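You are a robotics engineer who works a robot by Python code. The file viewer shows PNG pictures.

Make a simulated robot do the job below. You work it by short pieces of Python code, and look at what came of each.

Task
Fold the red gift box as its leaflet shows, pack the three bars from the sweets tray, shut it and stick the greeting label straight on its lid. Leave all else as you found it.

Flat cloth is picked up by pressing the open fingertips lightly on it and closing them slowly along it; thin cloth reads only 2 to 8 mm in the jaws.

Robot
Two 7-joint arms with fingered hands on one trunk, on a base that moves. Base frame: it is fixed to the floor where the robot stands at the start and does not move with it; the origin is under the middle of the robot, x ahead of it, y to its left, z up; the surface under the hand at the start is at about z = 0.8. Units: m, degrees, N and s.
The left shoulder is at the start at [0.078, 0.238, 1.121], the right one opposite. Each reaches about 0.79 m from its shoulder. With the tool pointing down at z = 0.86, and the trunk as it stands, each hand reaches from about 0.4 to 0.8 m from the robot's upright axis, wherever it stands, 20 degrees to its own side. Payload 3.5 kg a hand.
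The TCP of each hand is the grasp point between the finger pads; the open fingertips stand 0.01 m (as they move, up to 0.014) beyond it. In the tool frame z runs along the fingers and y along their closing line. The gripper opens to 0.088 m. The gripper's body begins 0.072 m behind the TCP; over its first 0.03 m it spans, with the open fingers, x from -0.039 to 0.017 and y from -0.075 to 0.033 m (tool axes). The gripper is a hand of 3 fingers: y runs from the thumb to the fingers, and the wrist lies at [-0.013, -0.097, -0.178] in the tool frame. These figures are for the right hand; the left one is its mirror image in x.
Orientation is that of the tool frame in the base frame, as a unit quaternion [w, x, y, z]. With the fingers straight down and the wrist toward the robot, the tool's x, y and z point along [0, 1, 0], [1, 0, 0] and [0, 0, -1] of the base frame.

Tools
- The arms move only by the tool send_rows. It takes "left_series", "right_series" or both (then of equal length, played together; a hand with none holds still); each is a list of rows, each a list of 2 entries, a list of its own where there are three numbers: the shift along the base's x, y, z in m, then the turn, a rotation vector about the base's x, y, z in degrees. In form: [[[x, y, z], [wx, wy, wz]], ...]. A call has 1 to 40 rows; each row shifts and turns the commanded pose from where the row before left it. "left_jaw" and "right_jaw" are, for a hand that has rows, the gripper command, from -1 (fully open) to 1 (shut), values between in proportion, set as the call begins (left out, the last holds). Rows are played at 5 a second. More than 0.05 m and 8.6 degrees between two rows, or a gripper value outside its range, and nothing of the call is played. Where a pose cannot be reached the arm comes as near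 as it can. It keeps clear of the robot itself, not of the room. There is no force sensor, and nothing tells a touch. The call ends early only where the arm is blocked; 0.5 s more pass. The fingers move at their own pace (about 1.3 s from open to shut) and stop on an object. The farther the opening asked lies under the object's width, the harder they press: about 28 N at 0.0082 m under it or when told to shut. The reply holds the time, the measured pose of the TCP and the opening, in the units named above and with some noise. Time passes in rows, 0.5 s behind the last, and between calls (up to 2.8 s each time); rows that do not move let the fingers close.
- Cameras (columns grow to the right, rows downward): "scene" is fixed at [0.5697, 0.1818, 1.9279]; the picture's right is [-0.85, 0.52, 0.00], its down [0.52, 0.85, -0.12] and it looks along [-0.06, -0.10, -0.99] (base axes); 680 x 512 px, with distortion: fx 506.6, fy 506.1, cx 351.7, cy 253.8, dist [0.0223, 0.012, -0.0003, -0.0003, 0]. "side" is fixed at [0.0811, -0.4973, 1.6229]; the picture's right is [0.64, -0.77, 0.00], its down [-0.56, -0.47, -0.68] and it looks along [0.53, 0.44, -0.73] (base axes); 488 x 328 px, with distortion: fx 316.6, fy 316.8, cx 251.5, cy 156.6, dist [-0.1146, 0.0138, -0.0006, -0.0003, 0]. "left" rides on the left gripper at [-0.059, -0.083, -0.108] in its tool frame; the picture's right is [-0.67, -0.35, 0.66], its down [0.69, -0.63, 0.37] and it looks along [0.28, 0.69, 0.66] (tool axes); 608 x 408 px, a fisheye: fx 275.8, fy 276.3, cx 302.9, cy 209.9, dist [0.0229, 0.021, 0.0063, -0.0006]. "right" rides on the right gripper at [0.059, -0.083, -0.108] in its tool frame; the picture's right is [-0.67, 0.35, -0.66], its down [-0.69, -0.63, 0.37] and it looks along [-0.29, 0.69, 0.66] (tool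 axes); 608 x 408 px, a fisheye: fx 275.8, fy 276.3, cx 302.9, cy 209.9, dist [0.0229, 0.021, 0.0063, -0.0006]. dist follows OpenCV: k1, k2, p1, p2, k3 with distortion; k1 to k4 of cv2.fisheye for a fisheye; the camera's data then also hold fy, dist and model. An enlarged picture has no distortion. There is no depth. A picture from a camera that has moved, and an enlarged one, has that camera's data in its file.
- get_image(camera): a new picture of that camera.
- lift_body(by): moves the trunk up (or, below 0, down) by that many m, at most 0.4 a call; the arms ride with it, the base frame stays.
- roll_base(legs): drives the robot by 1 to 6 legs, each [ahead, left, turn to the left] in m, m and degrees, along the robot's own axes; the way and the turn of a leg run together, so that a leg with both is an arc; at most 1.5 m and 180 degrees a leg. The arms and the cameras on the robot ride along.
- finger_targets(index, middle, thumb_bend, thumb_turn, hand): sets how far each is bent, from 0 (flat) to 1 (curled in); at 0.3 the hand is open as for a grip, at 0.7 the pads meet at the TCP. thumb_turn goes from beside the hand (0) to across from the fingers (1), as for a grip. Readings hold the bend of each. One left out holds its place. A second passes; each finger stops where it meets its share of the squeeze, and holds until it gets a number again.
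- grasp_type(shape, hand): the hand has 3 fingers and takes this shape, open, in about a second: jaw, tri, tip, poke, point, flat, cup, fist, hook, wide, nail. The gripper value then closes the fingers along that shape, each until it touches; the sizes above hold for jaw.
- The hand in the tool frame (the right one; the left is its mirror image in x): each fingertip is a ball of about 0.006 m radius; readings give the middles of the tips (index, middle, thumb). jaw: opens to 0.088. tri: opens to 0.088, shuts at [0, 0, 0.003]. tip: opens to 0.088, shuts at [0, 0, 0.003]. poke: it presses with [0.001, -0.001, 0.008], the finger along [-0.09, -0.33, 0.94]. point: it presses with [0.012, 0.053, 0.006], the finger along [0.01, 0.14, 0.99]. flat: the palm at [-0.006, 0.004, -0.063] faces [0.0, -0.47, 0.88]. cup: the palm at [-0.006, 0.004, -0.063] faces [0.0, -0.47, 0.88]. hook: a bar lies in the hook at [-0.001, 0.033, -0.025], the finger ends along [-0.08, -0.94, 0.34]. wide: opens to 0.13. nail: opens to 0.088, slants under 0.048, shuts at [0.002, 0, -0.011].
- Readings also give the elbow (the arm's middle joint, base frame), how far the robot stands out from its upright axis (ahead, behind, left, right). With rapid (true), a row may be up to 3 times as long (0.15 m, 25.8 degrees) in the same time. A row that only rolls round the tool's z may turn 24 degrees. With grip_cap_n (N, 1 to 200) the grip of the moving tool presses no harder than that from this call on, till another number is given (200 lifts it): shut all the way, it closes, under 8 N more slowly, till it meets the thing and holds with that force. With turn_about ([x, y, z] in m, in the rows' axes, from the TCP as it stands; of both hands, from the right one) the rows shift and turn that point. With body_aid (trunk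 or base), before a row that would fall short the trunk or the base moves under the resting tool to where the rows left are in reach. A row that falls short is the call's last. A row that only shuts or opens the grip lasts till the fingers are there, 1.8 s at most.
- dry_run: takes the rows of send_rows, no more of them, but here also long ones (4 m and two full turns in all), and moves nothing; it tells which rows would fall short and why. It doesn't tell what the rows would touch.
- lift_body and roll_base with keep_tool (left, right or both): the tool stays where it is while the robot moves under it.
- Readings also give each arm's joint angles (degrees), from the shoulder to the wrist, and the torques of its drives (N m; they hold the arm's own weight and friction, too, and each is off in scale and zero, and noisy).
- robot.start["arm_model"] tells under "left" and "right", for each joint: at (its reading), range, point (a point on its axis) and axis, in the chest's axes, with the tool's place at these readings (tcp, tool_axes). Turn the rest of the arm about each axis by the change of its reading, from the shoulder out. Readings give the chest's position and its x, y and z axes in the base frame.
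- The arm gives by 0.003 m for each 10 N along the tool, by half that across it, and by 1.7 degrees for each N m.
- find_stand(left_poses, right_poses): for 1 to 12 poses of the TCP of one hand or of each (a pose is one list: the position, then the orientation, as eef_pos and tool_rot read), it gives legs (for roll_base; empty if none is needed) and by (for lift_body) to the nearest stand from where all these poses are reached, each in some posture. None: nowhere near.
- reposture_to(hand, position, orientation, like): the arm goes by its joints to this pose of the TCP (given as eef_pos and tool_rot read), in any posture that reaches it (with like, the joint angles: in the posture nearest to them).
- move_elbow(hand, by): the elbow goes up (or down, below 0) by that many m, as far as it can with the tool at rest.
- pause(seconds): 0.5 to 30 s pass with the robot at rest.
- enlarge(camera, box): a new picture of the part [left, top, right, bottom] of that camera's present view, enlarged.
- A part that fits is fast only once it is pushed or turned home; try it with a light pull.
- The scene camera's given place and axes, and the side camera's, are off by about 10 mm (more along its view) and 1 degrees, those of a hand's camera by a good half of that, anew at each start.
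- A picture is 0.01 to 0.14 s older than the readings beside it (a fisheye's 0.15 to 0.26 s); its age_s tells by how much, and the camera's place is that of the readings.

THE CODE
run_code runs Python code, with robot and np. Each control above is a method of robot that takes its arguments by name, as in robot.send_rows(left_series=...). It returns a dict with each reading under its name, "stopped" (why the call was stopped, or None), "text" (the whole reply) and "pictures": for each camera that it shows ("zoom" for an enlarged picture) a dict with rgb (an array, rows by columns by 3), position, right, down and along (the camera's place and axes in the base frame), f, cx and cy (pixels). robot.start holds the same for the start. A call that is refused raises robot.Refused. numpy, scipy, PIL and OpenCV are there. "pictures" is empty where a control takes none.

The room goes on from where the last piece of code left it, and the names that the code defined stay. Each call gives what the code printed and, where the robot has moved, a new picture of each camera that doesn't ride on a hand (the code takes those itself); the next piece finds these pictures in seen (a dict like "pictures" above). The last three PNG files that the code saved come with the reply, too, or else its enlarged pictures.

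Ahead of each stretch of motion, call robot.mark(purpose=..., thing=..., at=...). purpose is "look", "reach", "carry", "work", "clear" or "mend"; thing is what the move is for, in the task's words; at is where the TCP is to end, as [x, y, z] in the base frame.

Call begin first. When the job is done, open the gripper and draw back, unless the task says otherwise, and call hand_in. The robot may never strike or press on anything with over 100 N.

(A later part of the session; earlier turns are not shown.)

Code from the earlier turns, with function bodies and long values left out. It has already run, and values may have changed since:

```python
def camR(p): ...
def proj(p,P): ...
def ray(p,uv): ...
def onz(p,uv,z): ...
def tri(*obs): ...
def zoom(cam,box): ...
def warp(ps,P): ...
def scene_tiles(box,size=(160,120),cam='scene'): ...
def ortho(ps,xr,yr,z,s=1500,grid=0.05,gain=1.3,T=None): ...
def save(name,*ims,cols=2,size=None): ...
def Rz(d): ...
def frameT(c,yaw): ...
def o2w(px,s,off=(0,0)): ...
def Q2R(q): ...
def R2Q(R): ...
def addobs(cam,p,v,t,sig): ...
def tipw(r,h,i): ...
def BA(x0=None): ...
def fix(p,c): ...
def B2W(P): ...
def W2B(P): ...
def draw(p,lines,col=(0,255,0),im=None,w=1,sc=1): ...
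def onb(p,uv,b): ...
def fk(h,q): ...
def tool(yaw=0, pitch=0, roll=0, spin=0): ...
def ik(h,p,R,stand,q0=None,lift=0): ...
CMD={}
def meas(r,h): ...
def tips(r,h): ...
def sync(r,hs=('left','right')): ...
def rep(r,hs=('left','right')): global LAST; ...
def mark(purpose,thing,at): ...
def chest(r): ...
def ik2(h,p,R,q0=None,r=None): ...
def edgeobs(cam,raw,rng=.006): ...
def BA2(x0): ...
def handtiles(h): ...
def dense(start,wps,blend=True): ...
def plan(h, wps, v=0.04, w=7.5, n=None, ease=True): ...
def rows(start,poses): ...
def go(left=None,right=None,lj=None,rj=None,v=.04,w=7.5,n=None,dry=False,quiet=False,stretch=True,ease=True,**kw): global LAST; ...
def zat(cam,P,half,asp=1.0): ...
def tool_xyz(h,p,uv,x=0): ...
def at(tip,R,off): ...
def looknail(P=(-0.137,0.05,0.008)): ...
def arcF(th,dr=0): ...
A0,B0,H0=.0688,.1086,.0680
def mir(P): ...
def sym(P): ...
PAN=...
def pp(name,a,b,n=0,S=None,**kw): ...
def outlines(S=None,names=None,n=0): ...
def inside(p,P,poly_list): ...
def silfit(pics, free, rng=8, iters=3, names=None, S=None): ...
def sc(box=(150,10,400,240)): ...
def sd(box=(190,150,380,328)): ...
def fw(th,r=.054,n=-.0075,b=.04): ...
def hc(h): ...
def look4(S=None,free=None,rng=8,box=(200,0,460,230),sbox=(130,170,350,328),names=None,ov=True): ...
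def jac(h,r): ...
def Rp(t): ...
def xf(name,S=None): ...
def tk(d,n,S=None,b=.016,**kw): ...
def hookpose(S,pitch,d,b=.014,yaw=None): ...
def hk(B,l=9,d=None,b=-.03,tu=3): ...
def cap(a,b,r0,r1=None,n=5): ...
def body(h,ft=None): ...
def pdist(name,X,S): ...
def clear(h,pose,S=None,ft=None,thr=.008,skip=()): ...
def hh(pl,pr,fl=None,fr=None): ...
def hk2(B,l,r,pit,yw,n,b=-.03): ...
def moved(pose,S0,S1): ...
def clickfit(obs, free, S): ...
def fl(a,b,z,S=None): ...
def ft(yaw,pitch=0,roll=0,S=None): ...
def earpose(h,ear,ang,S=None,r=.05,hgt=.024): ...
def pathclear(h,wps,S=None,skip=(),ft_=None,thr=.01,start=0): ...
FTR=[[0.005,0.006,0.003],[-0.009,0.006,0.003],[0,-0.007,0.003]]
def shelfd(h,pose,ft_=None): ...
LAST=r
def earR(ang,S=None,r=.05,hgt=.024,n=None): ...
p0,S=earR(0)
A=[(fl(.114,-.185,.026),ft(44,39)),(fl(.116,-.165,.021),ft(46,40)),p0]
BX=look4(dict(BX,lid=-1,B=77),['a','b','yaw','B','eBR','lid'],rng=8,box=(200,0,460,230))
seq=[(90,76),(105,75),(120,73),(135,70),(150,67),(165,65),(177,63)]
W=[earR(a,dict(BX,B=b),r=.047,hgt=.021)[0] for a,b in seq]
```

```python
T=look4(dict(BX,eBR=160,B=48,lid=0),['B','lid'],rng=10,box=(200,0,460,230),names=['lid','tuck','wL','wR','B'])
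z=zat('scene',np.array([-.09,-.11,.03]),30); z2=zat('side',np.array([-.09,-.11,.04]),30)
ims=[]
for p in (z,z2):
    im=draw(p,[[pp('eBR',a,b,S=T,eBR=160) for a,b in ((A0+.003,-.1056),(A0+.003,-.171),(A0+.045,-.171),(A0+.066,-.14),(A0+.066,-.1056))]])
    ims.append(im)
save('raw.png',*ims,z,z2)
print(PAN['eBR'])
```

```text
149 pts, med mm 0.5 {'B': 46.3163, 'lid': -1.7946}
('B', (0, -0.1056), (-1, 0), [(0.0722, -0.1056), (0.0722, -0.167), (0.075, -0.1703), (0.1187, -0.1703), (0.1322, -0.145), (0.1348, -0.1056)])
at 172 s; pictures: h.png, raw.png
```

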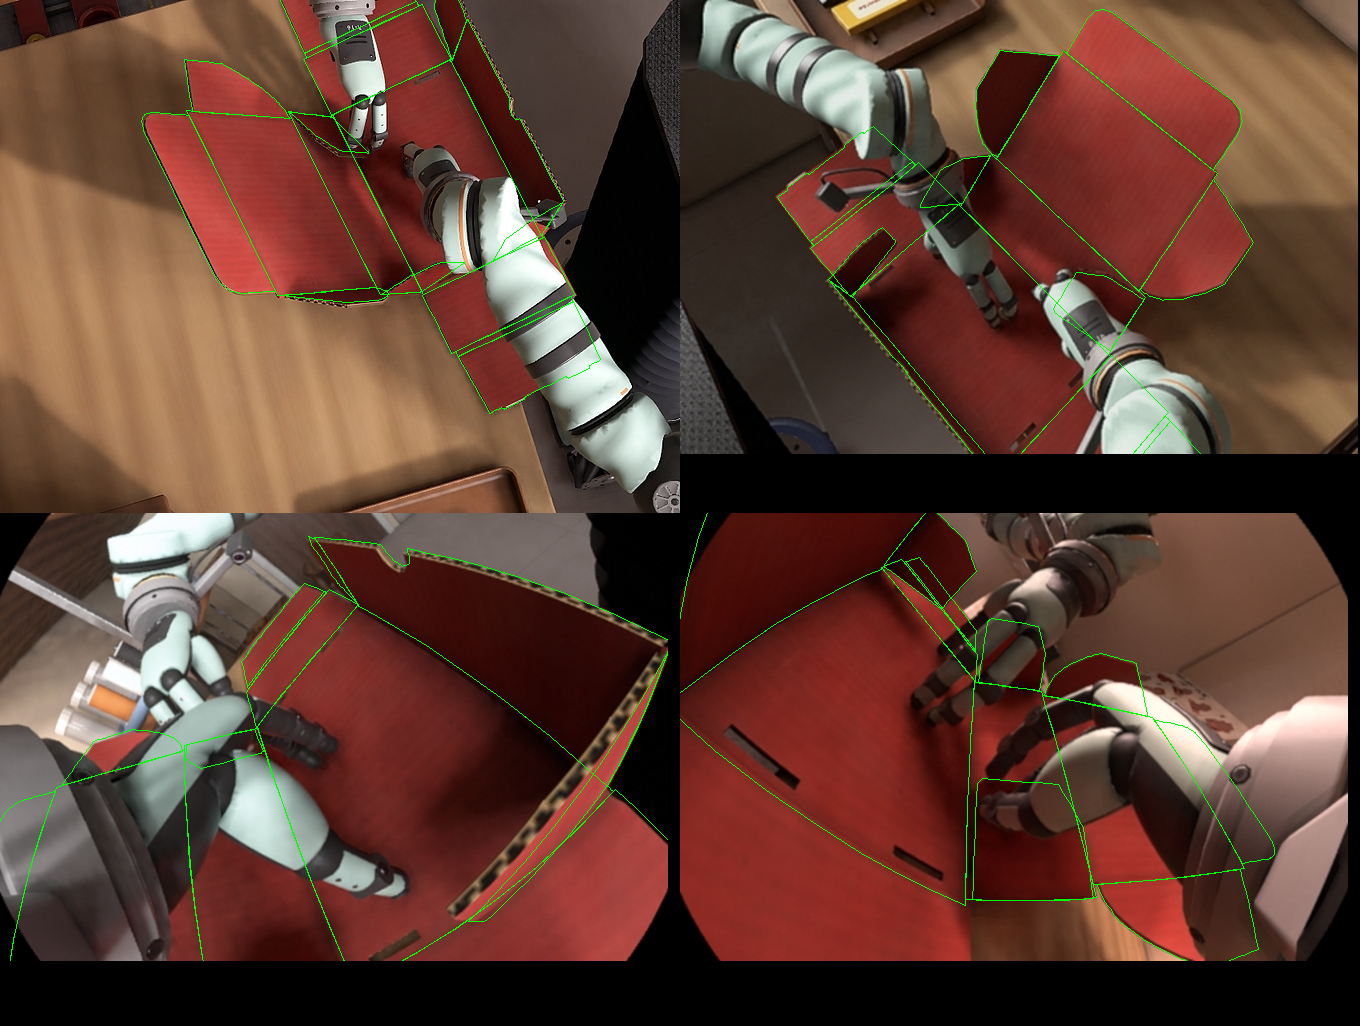

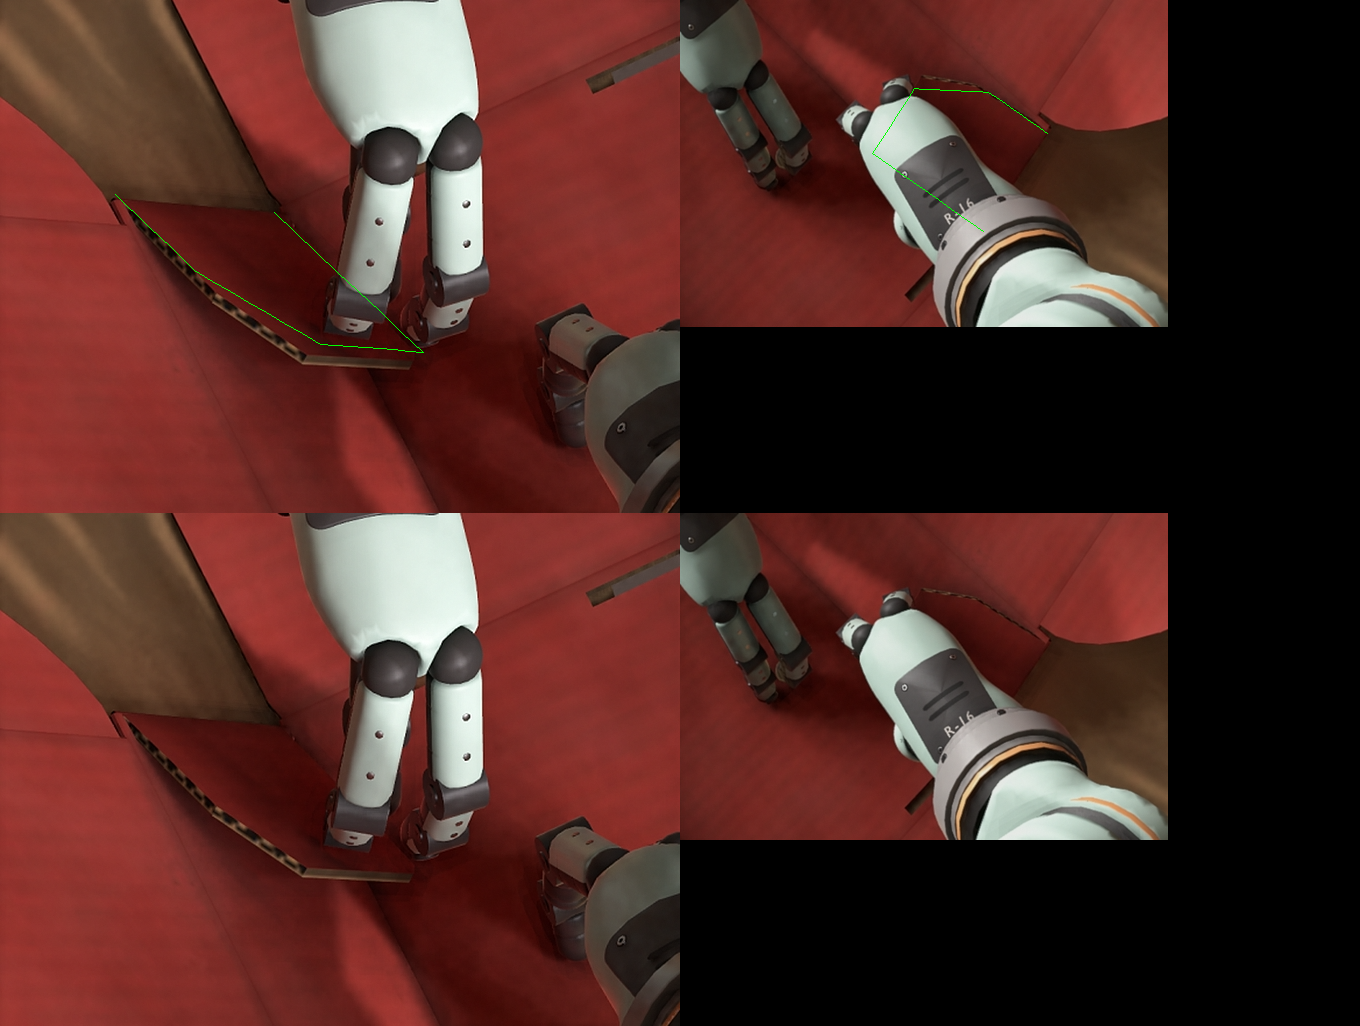

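```python
BX.update(B=57,lid=-2,eBR=84)
Rt=[earR(a,dict(BX,B=b),r=.046,hgt=.021)[0] for a,b in ((150,55),(120,58),(95,60),(72,60))]
p0,S=earpose('right','eFR',-9,hgt=.027)
A=[(fl(.015,-.175,.04),ft(72,32)),(fl(-.03,-.222,.036),ft(76,30)),(fl(-.10,-.225,.03),ft(79,28)),(fl(-.135,-.195,.026),ft(80,28,-4)),(fl(-.132,-.16,.023),p0[1])]
sv=CMD['right']; CMD['right']=Rt[-1]
pathclear('right',A,ft_=FTR,skip=('floor',),thr=.025)
CMD['right']=sv
for ang in [-9,0,30,60,90,120,150,177]:
    ps,S=earpose('right','eFR',ang,r=.048,hgt=.026)
    print(ang,ps[0].round(3),clear('right',ps,dict(S,eFR=min(ang,172)),ft=FTR,thr=.012), hh(CMD['left'],ps))
go(right=Rt+A+[earpose('right','eFR',a,r=.048,hgt=.026)[0] for a in (-9,30,60,90,120,150,177)],dry=True)
```

```text
right 34 steps: thumb-oR:23@0 f0-eBR:9@0 f1-eBR:16@0 thumb-sR:24@6 thumb-iR:18@18 thumb-table:22@16 f0-iR:25@18 f1-iR:23@20 f1-eFR:23@33
-9 [-0.239 -0.214  0.021] thumb-eFR:12 f1-eFR:-8 (np.float64(0.137), 'f0-f1')
0 [-0.231 -0.216  0.023] f1-eFR:-8 (np.float64(0.136), 'f0-f1')
30 [-0.205 -0.215  0.029] f0-eFR:3 f1-eFR:-7 (np.float64(0.127), 'f0-f1')
60 [-0.183 -0.199  0.034] f0-eFR:-4 f1-eFR:-7 (np.float64(0.107), 'f0-f1')
90 [-0.172 -0.173  0.037] thumb-eFR:12 f0-eFR:-8 f1-eFR:-4 (np.float64(0.08), 'f0-f1')
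120 [-0.174 -0.149  0.038] f0-eFR:-5 f1-eFR:7 (np.float64(0.056), 'f0-f1')
150 [-0.187 -0.128  0.035] f0-eFR:1 (np.float64(0.039), 'f0-f1')
177 [-0.208 -0.116  0.031] thumb-eFR:7 f0-F:9 f0-eFR:1 (np.float64(0.042), 'f0-f1')
16 rows: every row is in reach
at 172 s; pictures: scene, side
```

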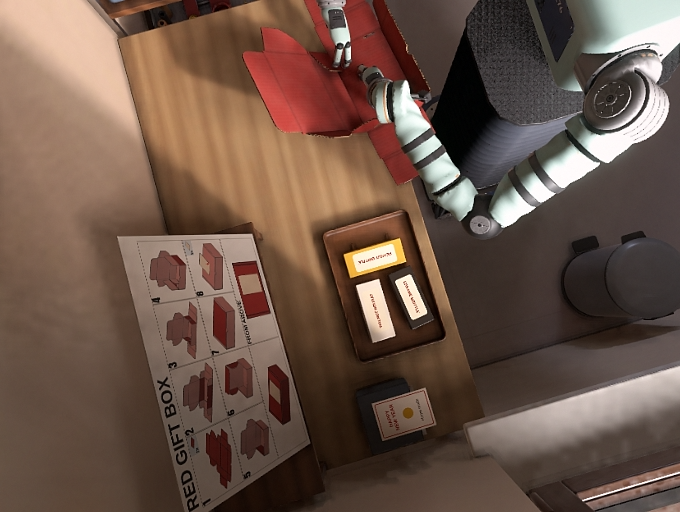

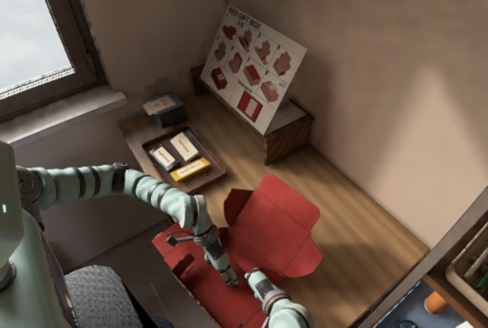

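```python
mark('clear','back-right corner flap of the gift box',Rt[-1][0])
go(right=Rt,v=.016,quiet=True)
mark('reach','front-right corner flap of the gift box',A[-1][0])
go(right=A,v=.026)
BX=look4(BX,['a','b','yaw','B','eBR','lid','F','eFR'],rng=12,box=(200,0,460,230))
```

```text
t 177.4 stopped None
  right p [-0.2686 -0.2287  0.0224] err mm [ 0.4  0.5 -0.6] deg [ 0.1 -0.   0.4] w 0.0058 bend [0.7, 0.73, 0.68, 1.0] 
    tips [[-0.2766, -0.2193, 0.0263], [-0.2588, -0.2302, 0.0232], [-0.2677, -0.2356, 0.0157]] 
    q [-7.1, 55.1, 2.5, 117.4, 141.2, -85.2, -59.3] tq [0.41, 6.43, 4.88, 3.99, 0.43, 0.24, -0.11] elbow [-0.54 -0.47  0.15]
388 pts, med mm 0.92 {'a': -0.1656, 'b': -0.0491, 'yaw': 9.585, 'B': 47.9971, 'eBR': 88.6965, 'lid': -1.4129, 'F': 77.882, 'eFR': -5.7621}
at 177 s; pictures: scene, side, h.png
```

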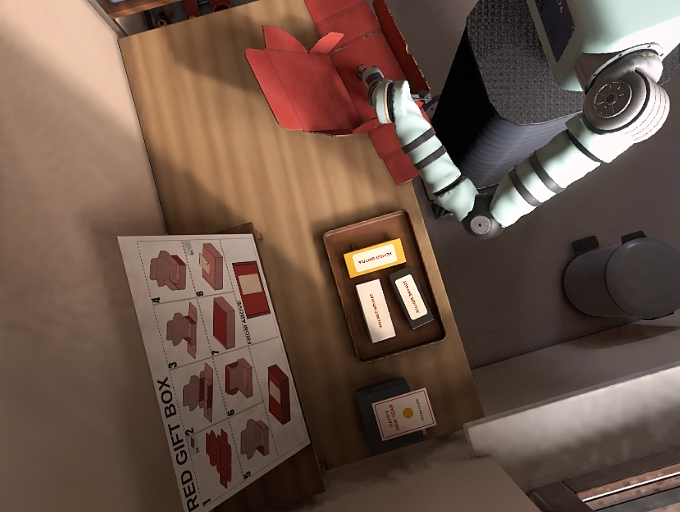

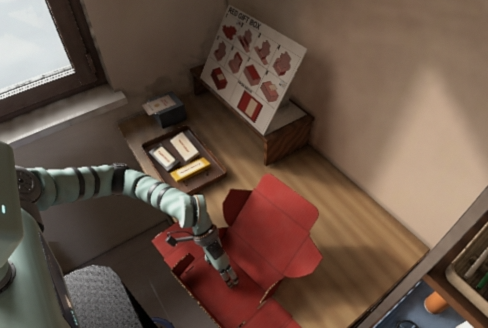

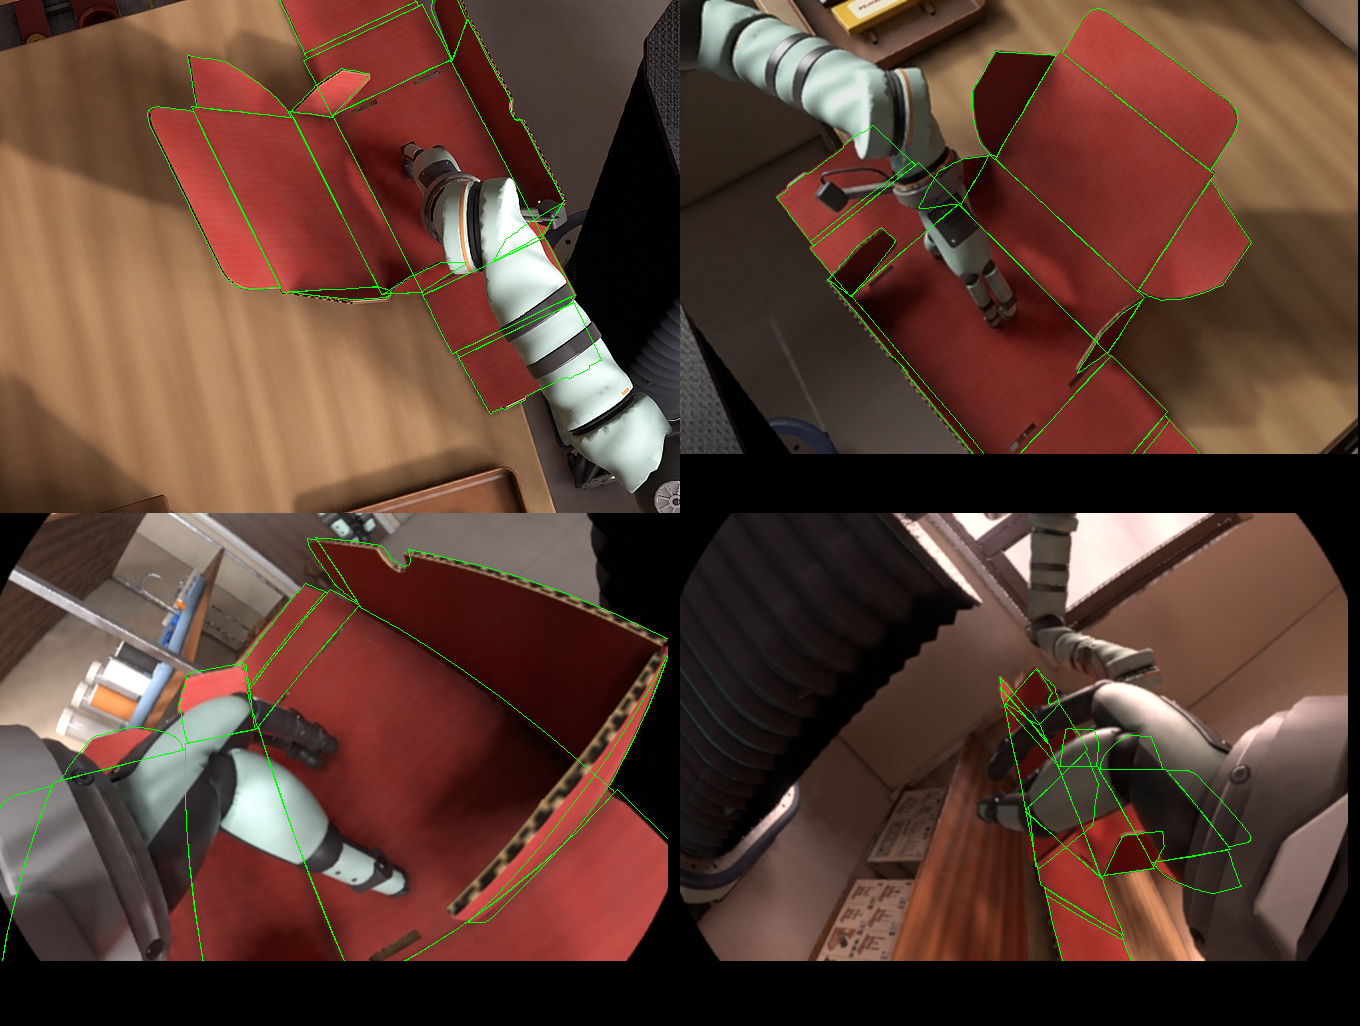

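```python
W=[earpose('right','eFR',a,r=.048,hgt=.026)[0] for a in (-6,20,40,60,75)]
mark('work','front-right corner flap of the gift box',W[-1][0])
go(right=W,v=.013)
BX=look4(dict(BX,eFR=88,F=85),['a','b','yaw','F','eFR'],rng=12,box=(200,0,460,230))
```

```text
t 179.9 stopped None
  right p [-0.1754 -0.1864  0.035 ] err mm [ 0.4 -0.2 -0.8] deg [ 0.2 -0.3  0.2] w 0.0057 bend [0.7, 0.74, 0.68, 1.0] 
    tips [[-0.1833, -0.1788, 0.0389], [-0.166, -0.188, 0.0351], [-0.1746, -0.1932, 0.0283]] 
    q [18.7, 52.8, -12.5, 103.6, 140.9, -87.4, -50.6] tq [5.23, 5.37, 5.17, 3.86, 0.48, 0.34, -0.15] elbow [-0.43 -0.45  0.13]
396 pts, med mm 1.1 {'a': -0.1665, 'b': -0.0499, 'yaw': 9.8545, 'F': 93.4103, 'eFR': 96.4112}
at 180 s; pictures: scene, side, h.png
```

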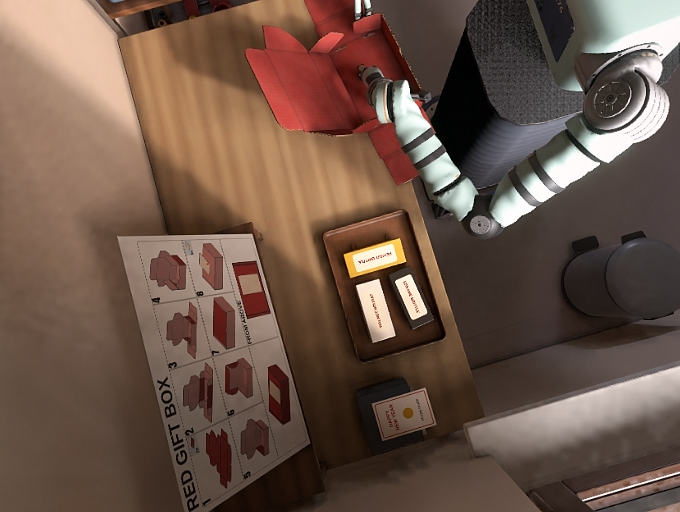

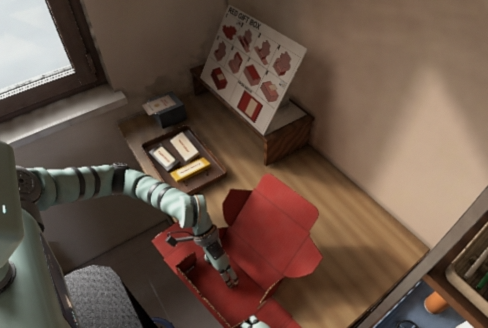

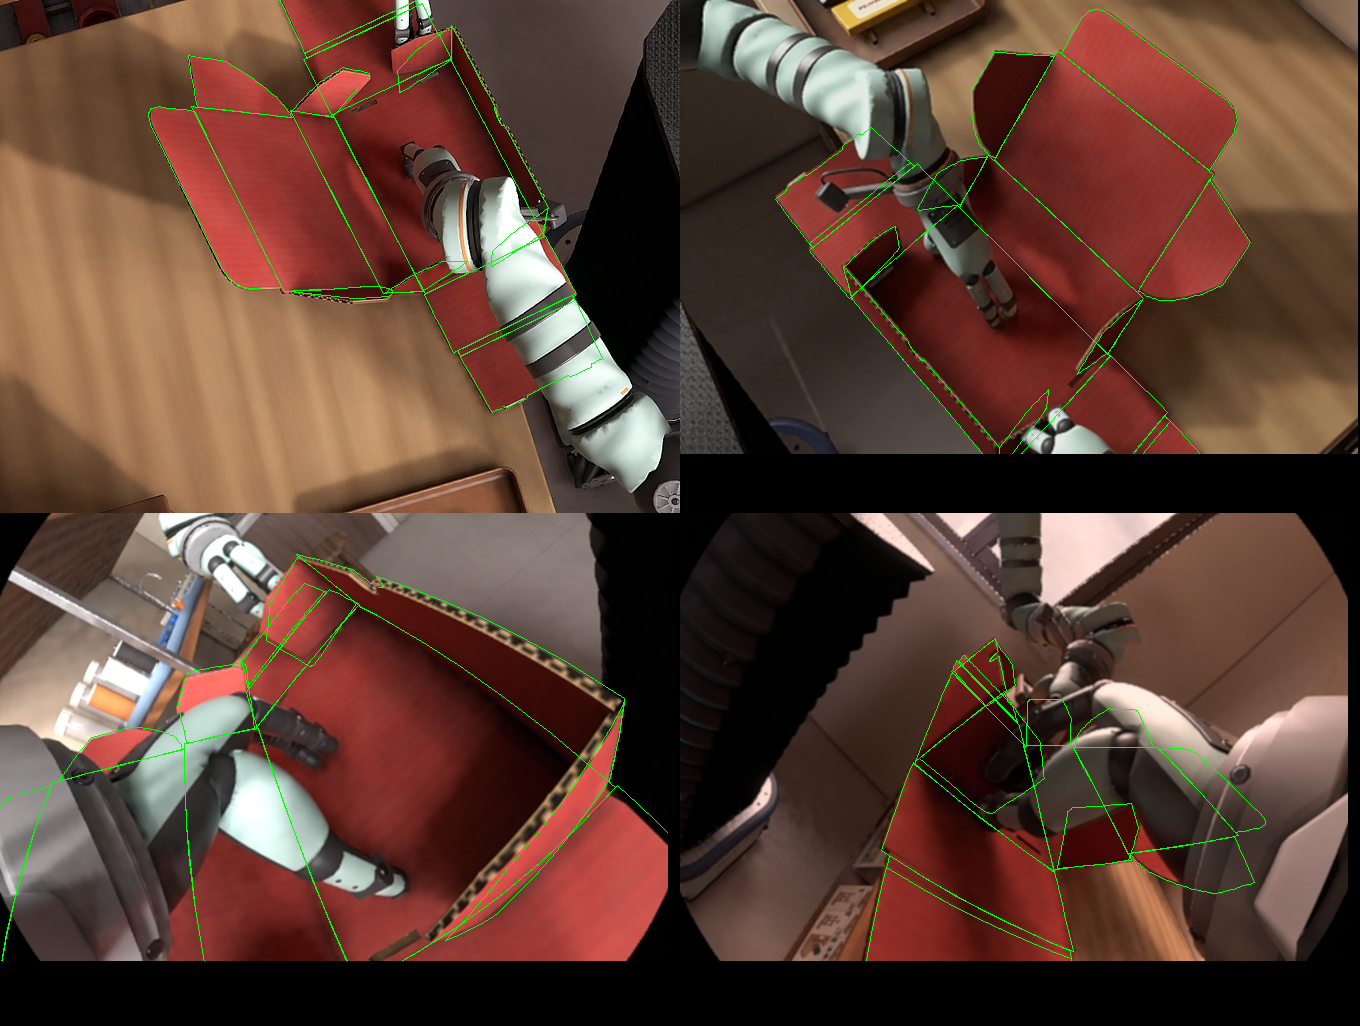

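```python
BX.update(F=80,a=-.1658,b=-.0494,yaw=9.65)
W=[earpose('right','eFR',a,dict(BX,F=f),r=.047,hgt=.024)[0] for a,f in ((90,86),(110,84),(130,82),(150,80),(165,79),(178,78))]
E=[(fl(-.025,-.055,.028),ft(90,16)),(fl(0.0,-.06,.027),ft(89,9)),(fl(.016,-.066,.026),ft(88,4))]
S=dict(BX,eFR=88,F=78)
for x in E: print(clear('right',x,S,ft=FTR,thr=.015),hh(CMD['left'],x))
```

```text
thumb-floor:14 thumb-eFR:-10 (np.float64(0.022), 'f0-f1')
thumb-floor:14 thumb-eFR:4 (np.float64(0.017), 'f0-f1')
thumb-floor:14 thumb-eBR:3 f0-floor:14 f1-floor:14 (np.float64(0.013), 'f0-f0')
at 180 s; pictures: none, as the robot has not moved
```

```python
mark('work','front-right corner flap of the gift box',W[-1][0])
go(right=W+[W[-1]],v=.012)
E=[(fl(-.025,-.056,.028),ft(90,14)),(fl(0.003,-.058,.03),ft(89,5))]
mark('clear','front-right corner flap of the gift box',E[-1][0])
go(right=E,v=.016)
BX=look4(dict(BX,eFR=86,F=78),['a','b','yaw','F','eFR','B','lid'],rng=12,box=(200,0,460,230))
```

```text
t 182.0 stopped None
  right p [-0.2084 -0.1151  0.0285] err mm [ 0.3  1.8 -0.8] deg [ 0.1 -0.5  0.2] w 0.0048 bend [0.7, 0.73, 0.68, 1.0] 
    tips [[-0.2176, -0.1087, 0.0325], [-0.1987, -0.1136, 0.0292], [-0.2068, -0.1226, 0.0228]] 
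    q [28.2, 50.8, -26.1, 111.6, 130.3, -86.2, -37.0] tq [5.47, 5.07, 5.29, 4.5, 0.5, 0.26, -0.1] elbow [-0.39 -0.43  0.13]
t 183.5 stopped None
  right p [-0.1529 -0.1068  0.0288] err mm [ 0.2 -0.7 -1.2] deg [0.1 0.2 0.3] w 0.0055 bend [0.7, 0.73, 0.68, 1.0] 
    tips [[-0.1622, -0.0991, 0.0279], [-0.1432, -0.1055, 0.0302], [-0.1511, -0.1156, 0.0253]] 
    q [41.8, 49.4, -33.9, 108.1, 117.5, -88.1, -25.5] tq [7.51, 4.46, 5.62, 4.13, 0.14, 0.35, -0.17] elbow [-0.33 -0.41  0.16]
347 pts, med mm 0.63 {'a': -0.1654, 'b': -0.0494, 'yaw': 9.5379, 'F': 75.1026, 'eFR': 88.9599, 'B': 48.0428, 'lid': -1.4216}
at 184 s; pictures: scene, side, h.png
```

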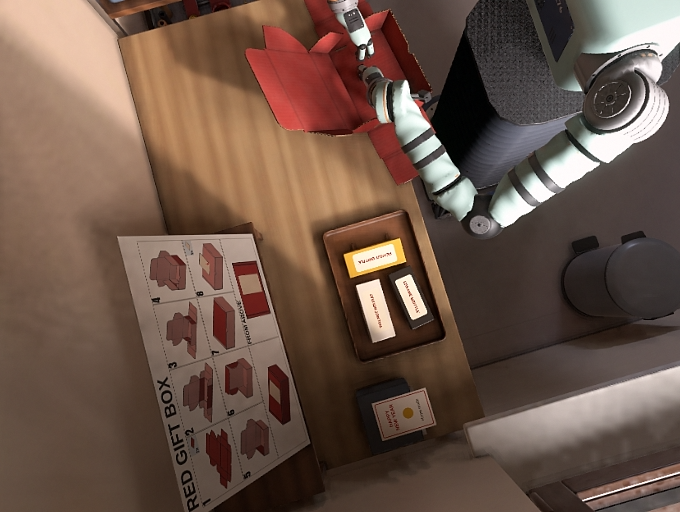

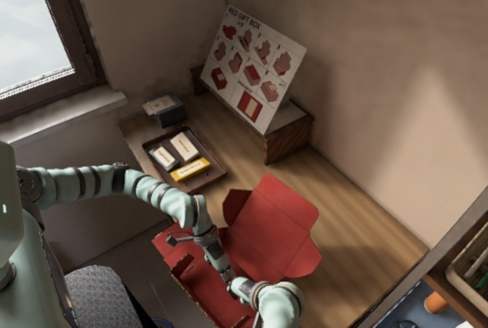

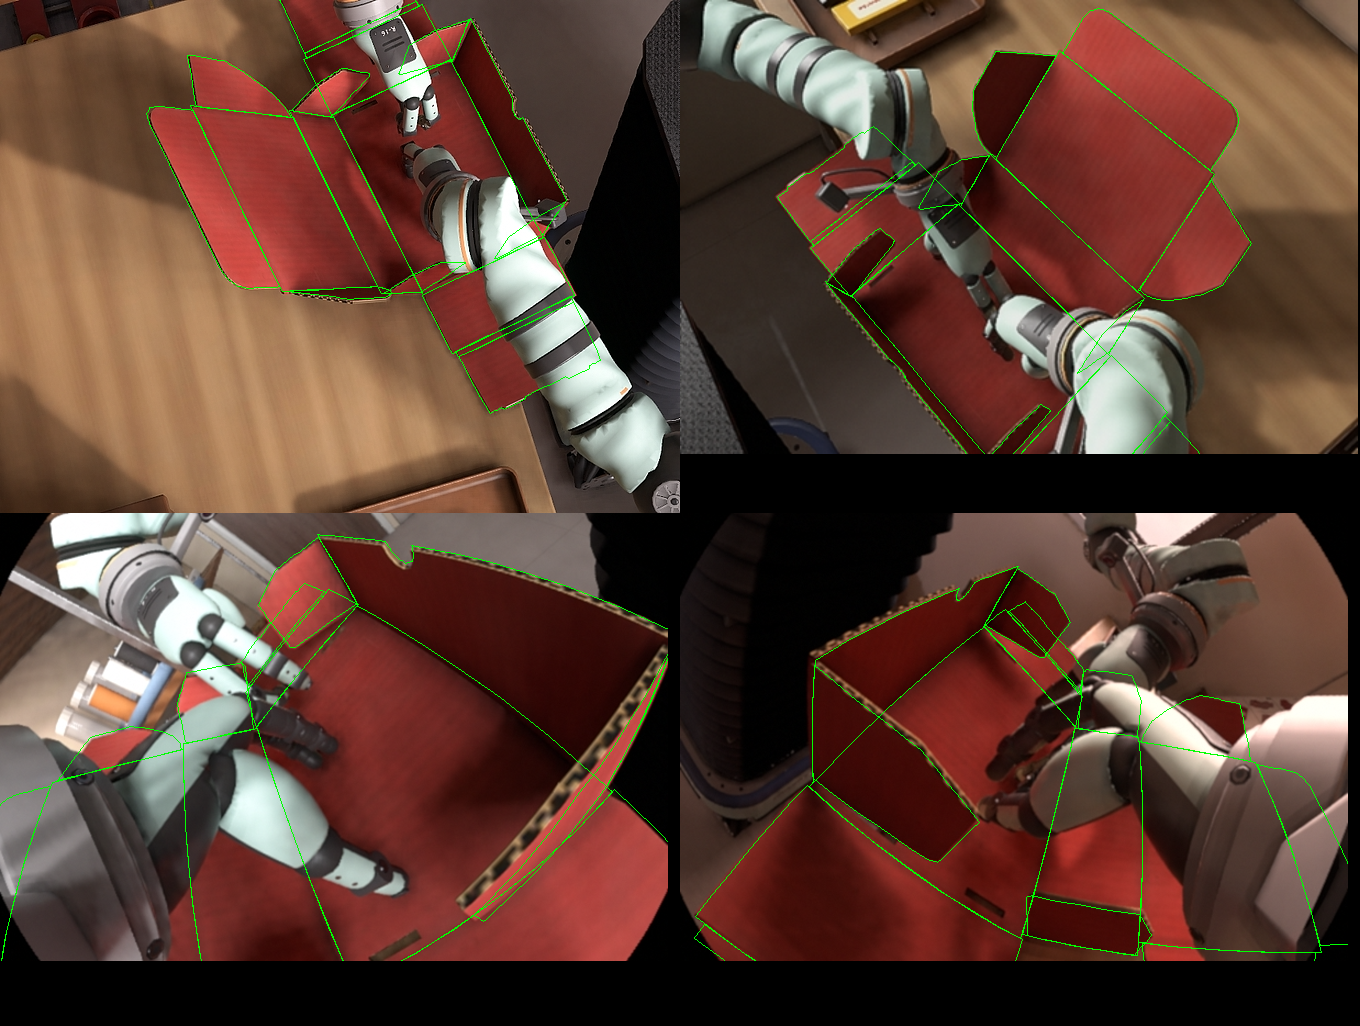

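```python
print(PAN['oL'],PAN['sL'],PAN['iL'],PAN['wL'],PAN['lid'],PAN['tuck'],PAN['F'],sep='\n')
T=dict(BX,a=-.140,b=-.045,yaw=3)
MID=np.array([.008,.045,.003])
def sidepose(h,a,b,z,yaw,pitch,roll,S=None,off=None):
    s=1 if h=='left' else -1; S=S or BX
    off=MID*[s,1,1] if off is None else off
    return at(fl(a,s*b,z,S),ft(-s*yaw,pitch,s*roll,S=S),off)
for nm,x in [('scoop',(-.057,.21,-.022,90,0,50)),('scoop2',(-.057,.21,-.022,75,0,50)),('scoop3',(-.057,.21,-.022,60,20,45)),('45',(-.055,.19,.06,80,5,45)),('90',(-.03,.118,.11,90,10,25)),('top',(0,.118,.125,90,10,15)),('55',(0,.06,.115,90,5,15)),('pinch',(0,.09,.025,90,0,15))]:
    ps=sidepose('left',*x,S=T); print(nm,ps[0].round(3),ik2('left',*ps))
```

```text
('floor', (0, 0.1086), (1, 0), [(-0.07, 0.1086), (-0.07, 0.1772), (0.07, 0.1772), (0.07, 0.1086)])
('oL', (0, 0.1772), (1, 0), [(-0.0657, 0.1772), (-0.0657, 0.1834), (0.0657, 0.1834), (0.0657, 0.1772)])
('sL', (0, 0.1834), (1, 0), [(-0.0657, 0.1834), (-0.063, 0.25), (-0.05, 0.25), (-0.048, 0.2528), (-0.025, 0.2528), (-0.023, 0.25), (0.023, 0.25), (0.025, 0.2528), (0.048, 0.2528), (0.05, 0.25), (0.063, 0.25), (0.0657, 0.1834)])
('lid', (0, 0.0976), (1, 0), [(0.139, 0.0976), (0.1405, 0.107), (0.147, 0.12), (0.16, 0.133), (0.178, 0.146), (0.197, 0.156), (0.244, 0.156), (0.2655, 0.0976)])
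('B', (0.1368, 0), (0, -1), [(0.1368, 0.0976), (0.2718, 0.0976), (0.2718, -0.0976), (0.1368, -0.0976)])
('lid', (0.2718, 0), (0, -1), [(0.2718, 0.0928), (0.314, 0.0928), (0.324, 0.09), (0.331, 0.083), (0.3336, 0.073), (0.3336, -0.073), (0.331, -0.083), (0.324, -0.09), (0.314, -0.0928), (0.2718, -0.0928)])
('floor', (-0.0688, 0), (0, 1), [(-0.1266, 0), (-0.1285, 0.006), (-0.132, 0.009), (-0.1368, 0.0105), (-0.1368, 0.1056), (-0.0688, 0.1056), (-0.0688, -0.1056), (-0.1368, -0.1056), (-0.1368, -0.0105), (-0.132, -0.009), (-0.1285, -0.006), (-0.1266, 0)])
scoop [-0.218  0.206 -0.026] (array([ -4.,  59., -33., 136.,  22., -32., -30.]), 0.0, array([-0.53,  0.51,  0.15]), array([-0.35,  0.3 ,  0.1 ]))
scoop2 [-0.229  0.202 -0.026] (array([ -4.,  53., -40., 140.,  -1., -50.,  -0.]), 0.0, array([-0.54,  0.49,  0.12]), array([-0.38,  0.25,  0.1 ]))
scoop3 [-0.229  0.2   -0.037] (array([-18.,  39., -24., 133.,  18., -26., -33.]), 0.0, array([-0.62,  0.44,  0.1 ]), array([-0.38,  0.28,  0.07]))
45 [-0.22   0.185  0.054] (array([ -9.,  10.,  -0., 142.,  69., -85., -61.]), 31.0, array([-0.58,  0.31,  0.03]), array([-0.33,  0.29,  0.16]))
90 [-0.184  0.116  0.102] (array([ 33.,  54., -28., 138.,  83., -71., -10.]), 0.0, array([-0.37,  0.48,  0.16]), array([-0.25,  0.24,  0.25]))
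top [-0.155  0.117  0.118] (array([ 41.,  53., -27., 127.,  99., -77.,  -9.]), 0.0, array([-0.34,  0.47,  0.17]), array([-0.19,  0.24,  0.27]))
55 [-0.153  0.06   0.112] (array([ 53.,  45., -40., 125.,  89., -81.,   6.]), 0.0, array([-0.28,  0.42,  0.18]), array([-0.19,  0.17,  0.28]))
pinch [-0.156  0.089  0.026] (array([ 43.,  46., -44., 122.,  79., -76.,  -3.]), 0.0, array([-0.32,  0.44,  0.15]), array([-0.19,  0.18,  0.2 ]))
at 184 s; pictures: none, as the robot has not moved
```

```python
def wallpt(th,r,n):  # point on the flat side panel raised by th, n behind its outer face -> (b,z)
    t=np.radians(th); return .1086+r*np.cos(t)+n*np.sin(t), .0015+r*np.sin(t)-n*np.cos(t)
def lift_path(h,S,r=.105):
    out=[]
    for th,n,a,yw,pit,ro in [(0,.024,-.055,90,0,42),(10,.022,-.054,90,0,40),(25,.02,-.053,90,2,36),(45,.016,-.052,90,5,30),(65,.011,-.045,90,10,24),(80,.009,-.025,90,12,18),(88,.008,-.005,90,12,14)]:
        b,z=wallpt(th,r+max(0,th-45)/43*.015,n); out.append((sidepose(h,a,b,z,yw,pit,ro,S=S),th))
    return out
q=None
for ps,th in lift_path('left',T):
    S=dict(T,oL=th); k=ik2('left',*ps,q0=q); q=k[0]
    print(th,ps[0].round(3),k[:2],clear('left',ps,S,thr=.012))
hover=(np.array([-.235,.2,.075]),tool(-87,0,30))
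UP=[(CMD['left'][0]+[0,0,.045],CMD['left'][1]),(fl(.005,.05,.10),ft(-92,0,5)),(np.array([-.205,.12,.11]),tool(-86,0,18)),hover]
pathclear('left',UP,skip=('floor',),start=3,thr=.02)
sc0=lift_path('left',T)[0][0]
go(left=UP+[(sc0[0]+[-.035,0,.03],sc0[1]),(sc0[0]+[-.03,0,-.002],sc0[1])]+[p for p,t in lift_path('left',T)],dry=True)
```

```text
0 [-0.216  0.21  -0.026] (array([  3.,  64., -35., 136.,  34., -37., -26.]), 0.0) f1-iL:-2
10 [-0.216  0.212 -0.005] (array([  5.,  68., -33., 139.,  40., -39., -22.]), 0.0) f1-iL:-6
25 [-0.214  0.209  0.024] (array([ 11.,  74., -33., 142.,  51., -40., -20.]), 0.0) f0-iL:12 f1-iL:-8
45 [-0.211  0.191  0.06 ] (array([  7.,  49., -10., 142.,  83., -76., -29.]), 0.0) f0-iL:7 f1-iL:-7
65 [-0.201  0.163  0.091] (array([ 18.,  51., -12., 139.,  93., -78., -21.]), 0.0) f0-iL:1 f1-iL:-8
80 [-0.18   0.136  0.107] (array([ 29.,  49., -18., 133.,  98., -81., -14.]), 0.0) f0-iL:-3 f1-iL:-3
88 [-0.16   0.12   0.113] (array([ 36.,  47., -21., 127., 101., -83., -11.]), 0.0) f0-iL:-1 f1-iL:0
left 40 steps: clear
18 rows: left hand would fall short: row 7, 8, 9, 10 (row 7: joint 4 at its end (1 is at the shoulder); short by 0.01 m and 1.0 degrees; another posture of the arm reaches the last pose; with body_aid the robot looks for a place from which the rows are in reach)
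left fingertips at the last pose, as now bent (base frame): [[0.299, -0.135, 0.915], [0.312, -0.139, 0.919], [0.326, -0.051, 0.899]]
at 184 s; pictures: scene, side
```

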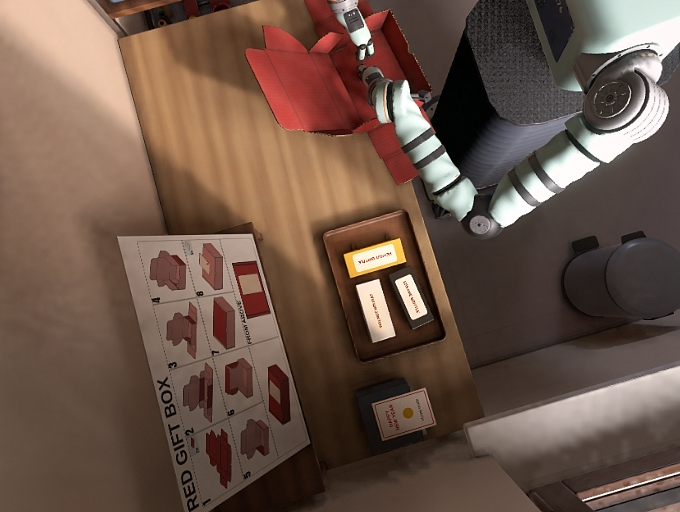

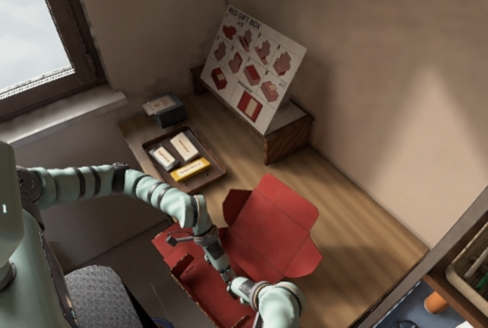

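```python
mark('clear','gift box floor',CMD['left'][0]+[0,0,.097])
r=robot.lift_body(by=.09,keep_tool='right'); LAST=r; rep(r); sync(r,['left','right'])
print(r['text'][-500:])
q=None
for ps,th in lift_path('left',T):
    k=ik2('left',*ps,q0=q); q=k[0]; print(th,k)
```

```text
t 185.6 stopped None
  left p [-0.1554 -0.0122  0.092 ] err mm [-2.5  0.6 86.6] deg [ 0.3 -0.5  0.1] w 0.078 bend [0.35, 0.35, 0.33, 0.98] 
    tips [[-0.1534, -0.0569, 0.0902], [-0.1399, -0.0545, 0.0899], [-0.1623, 0.0323, 0.0888]] 
    q [59.0, 32.4, -64.8, 98.3, 86.0, -62.6, 5.5] tq [12.55, 3.04, 6.08, 2.49, 0.12, 0.23, 0.05] elbow [-0.27  0.35  0.28]
  right p [-0.1515 -0.1059  0.0287] err mm [ 1.6  0.2 -1.3] deg [0.2 0.2 0.4] w 0.0055 bend [0.7, 0.73, 0.68, 1.0] 
    tips [[-0.1608, -0.0983, 0.0278], [-0.1418, -0.1046, 0.0301], [-0.1497, -0.1147, 0.0252]] 
    q [33.5, 37.6, -36.8, 89.0, 110.4, -86.0, -42.3] tq [8.58, 3.44, 4.87, 4.84, 0.22, 0.2, -0.08] elbow [-0.37 -0.37  0.21]
17], [-0.0098, -0.0001, -0.0014], [-0.0004, -0.0092, 0.0027]]
right_joint angles: [33.5, 37.6, -36.8, 89.0, 110.4, -86.0, -42.3]
right_joint torques: [8.58, 3.44, 4.87, 4.84, 0.22, 0.2, -0.08]
right_elbow: [-0.0059, -0.5166, 1.012]
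trunk travel left (down, up): [-0.29, 0.164]
robot x, y, heading: [-0.1063, -0.0858, -14.5]
stands out: [0.511, 0.265, 0.393, 0.47]
chest position: [-0.1125, -0.0854, 1.2143]
chest axes: [[0.9651, -0.2509, -0.0753], [0.2517, 0.9678, 0.0005], [0.0728, -0.0194, 0.9972]]
0 (array([  6.,  56., -49., 115.,  27., -22., -32.]), 0.0, array([-0.51,  0.5 ,  0.23]), array([-0.33,  0.3 ,  0.11]))
10 (array([  8.,  60., -49., 119.,  31., -25., -30.]), 0.0, array([-0.5 ,  0.51,  0.24]), array([-0.33,  0.3 ,  0.14]))
25 (array([ 15.,  65., -52., 122.,  41., -27., -28.]), 0.0, array([-0.48,  0.52,  0.27]), array([-0.31,  0.31,  0.17]))
45 (array([ 24.,  69., -56., 126.,  56., -29., -27.]), 0.0, array([-0.44,  0.52,  0.3 ]), array([-0.29,  0.3 ,  0.21]))
65 (array([ 34.,  69., -59., 125.,  74., -30., -32.]), 0.0, array([-0.41,  0.52,  0.32]), array([-0.26,  0.29,  0.24]))
80 (array([ 42.,  65., -60., 120.,  89., -35., -34.]), 0.0, array([-0.38,  0.5 ,  0.32]), array([-0.22,  0.27,  0.26]))
88 (array([ 47.,  61., -61., 114.,  97., -39., -34.]), 0.0, array([-0.35,  0.48,  0.32]), array([-0.19,  0.25,  0.27]))
at 186 s; pictures: scene, side
```

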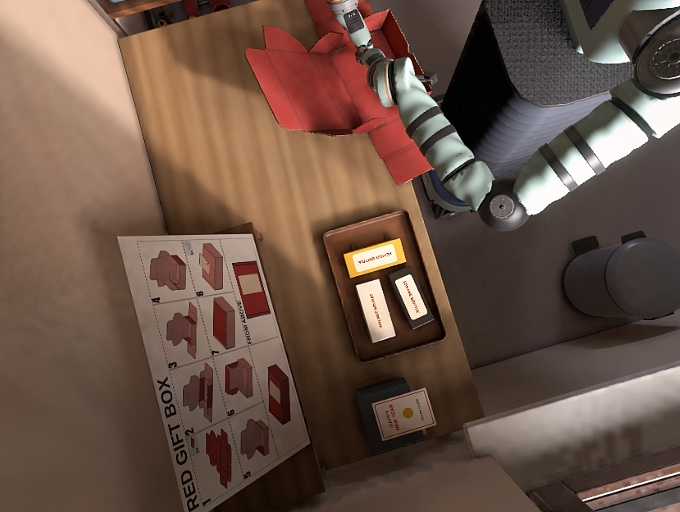

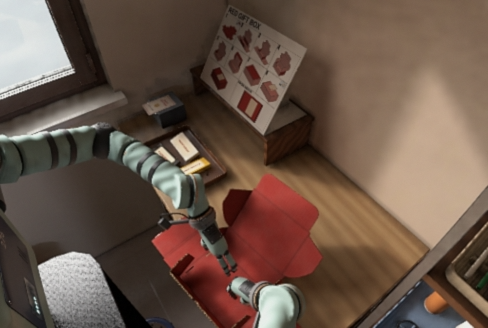

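```python
hover=(np.array([-.24,.205,.06]),tool(-87,0,36))
UP=[(np.array([-.18,.04,.108]),tool(-84,0,8)),(np.array([-.215,.14,.105]),tool(-86,0,22)),hover]
pathclear('left',UP,thr=.02)
FTJ=[[0.005,0.049,0.002],[-0.009,0.05,0.003],[0,-0.05,0.001]]
c0=(fl(.02,-.015,.021),ft(95,0,S=T))
pushp=(fl(.0675,-.015,.018,T),ft(95,0,S=T))
print(clear('right',c0,BX,ft=FTJ,thr=.015),'|',clear('right',pushp,T,ft=FTJ,thr=.02))
mark('reach','left side wall of the gift box',hover[0])
go(left=UP,right=[(CMD['right'][0]+[0,.001,0],CMD['right'][1],.0005),(c0[0],c0[1],.012)],v=.035)
r=robot.grasp_type(shape='jaw',hand='right'); LAST=r; rep(r,['right'])
mark('work','gift box (push it back onto the table)',pushp[0])
go(right=[pushp],v=.012)
BX=look4(dict(T),['a','b','yaw','F','B','lid'],rng=14,box=(200,0,460,230))
```

```text
left 32 steps: clear
thumb-floor:11 f0-floor:10 f1-floor:9 | thumb-floor:8 thumb-B:1 f0-floor:7 f0-B:10 f1-floor:6 f1-B:-1
t 188.3 stopped None
  left p [-0.242   0.2052  0.0601] err mm [-2.   0.2  0.1] deg [ 0.2  0.3 -0.4] w 0.0779 bend [0.35, 0.35, 0.33, 0.98] 
    tips [[-0.2425, 0.1608, 0.0554], [-0.2312, 0.1615, 0.0631], [-0.2426, 0.2503, 0.0578]] 
    q [16.4, 71.8, -54.5, 134.7, 30.2, -34.6, -8.5] tq [4.74, 6.89, 4.0, 3.31, -0.02, 0.25, 0.04] elbow [-0.47  0.54  0.31]
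  right p [-0.1442 -0.0611  0.0219] err mm [-1.  -0.2  0.9] deg [-0.4  0.   0.2] w 0.0055 bend [0.7, 0.73, 0.68, 1.0] 
    tips [[-0.1534, -0.0534, 0.0202], [-0.1345, -0.0598, 0.0233], [-0.1425, -0.0702, 0.0193]] 
    q [38.6, 32.1, -42.3, 87.2, 101.4, -84.5, -34.1] tq [9.58, 1.97, 4.54, 4.41, 0.26, 0.17, -0.1] elbow [-0.34 -0.34  0.21]
t 189.2 stopped None
  right p [-0.1439 -0.061   0.022 ] err mm [-0.7 -0.2  1. ] deg [-0.4  0.   0.2] w 0.0808 bend [0.33, 0.34, 0.33, 0.97] 
    tips [[-0.1566, -0.0158, 0.018], [-0.1403, -0.015, 0.0163], [-0.1362, -0.1098, 0.0201]] 
    q [38.7, 32.1, -42.3, 87.2, 101.4, -84.5, -34.2] tq [9.02, 1.96, 5.02, 4.69, 0.19, 0.22, -0.11] elbow [-0.34 -0.34  0.21]
t 191.0 stopped None
  right p [-0.0717 -0.0564  0.0209] err mm [0.1 0.1 2.9] deg [-0.4  0.2  0.2] w 0.0869 bend [0.31, 0.3, 0.33, 0.97] 
    tips [[-0.0844, -0.0098, 0.0178], [-0.0701, -0.006, 0.0174], [-0.0651, -0.1062, 0.0206]] 
    q [48.9, 24.4, -40.5, 63.6, 106.1, -86.7, -45.6] tq [10.5, 2.33, 4.37, 4.69, 0.07, 0.26, -0.09] elbow [-0.3  -0.29  0.23]
383 pts, med mm 1.04 {'a': -0.1408, 'b': -0.0389, 'yaw': 2.5137, 'F': 75.0469, 'B': 47.6, 'lid': -0.7965}
at 191 s; pictures: scene, side, h.png
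```

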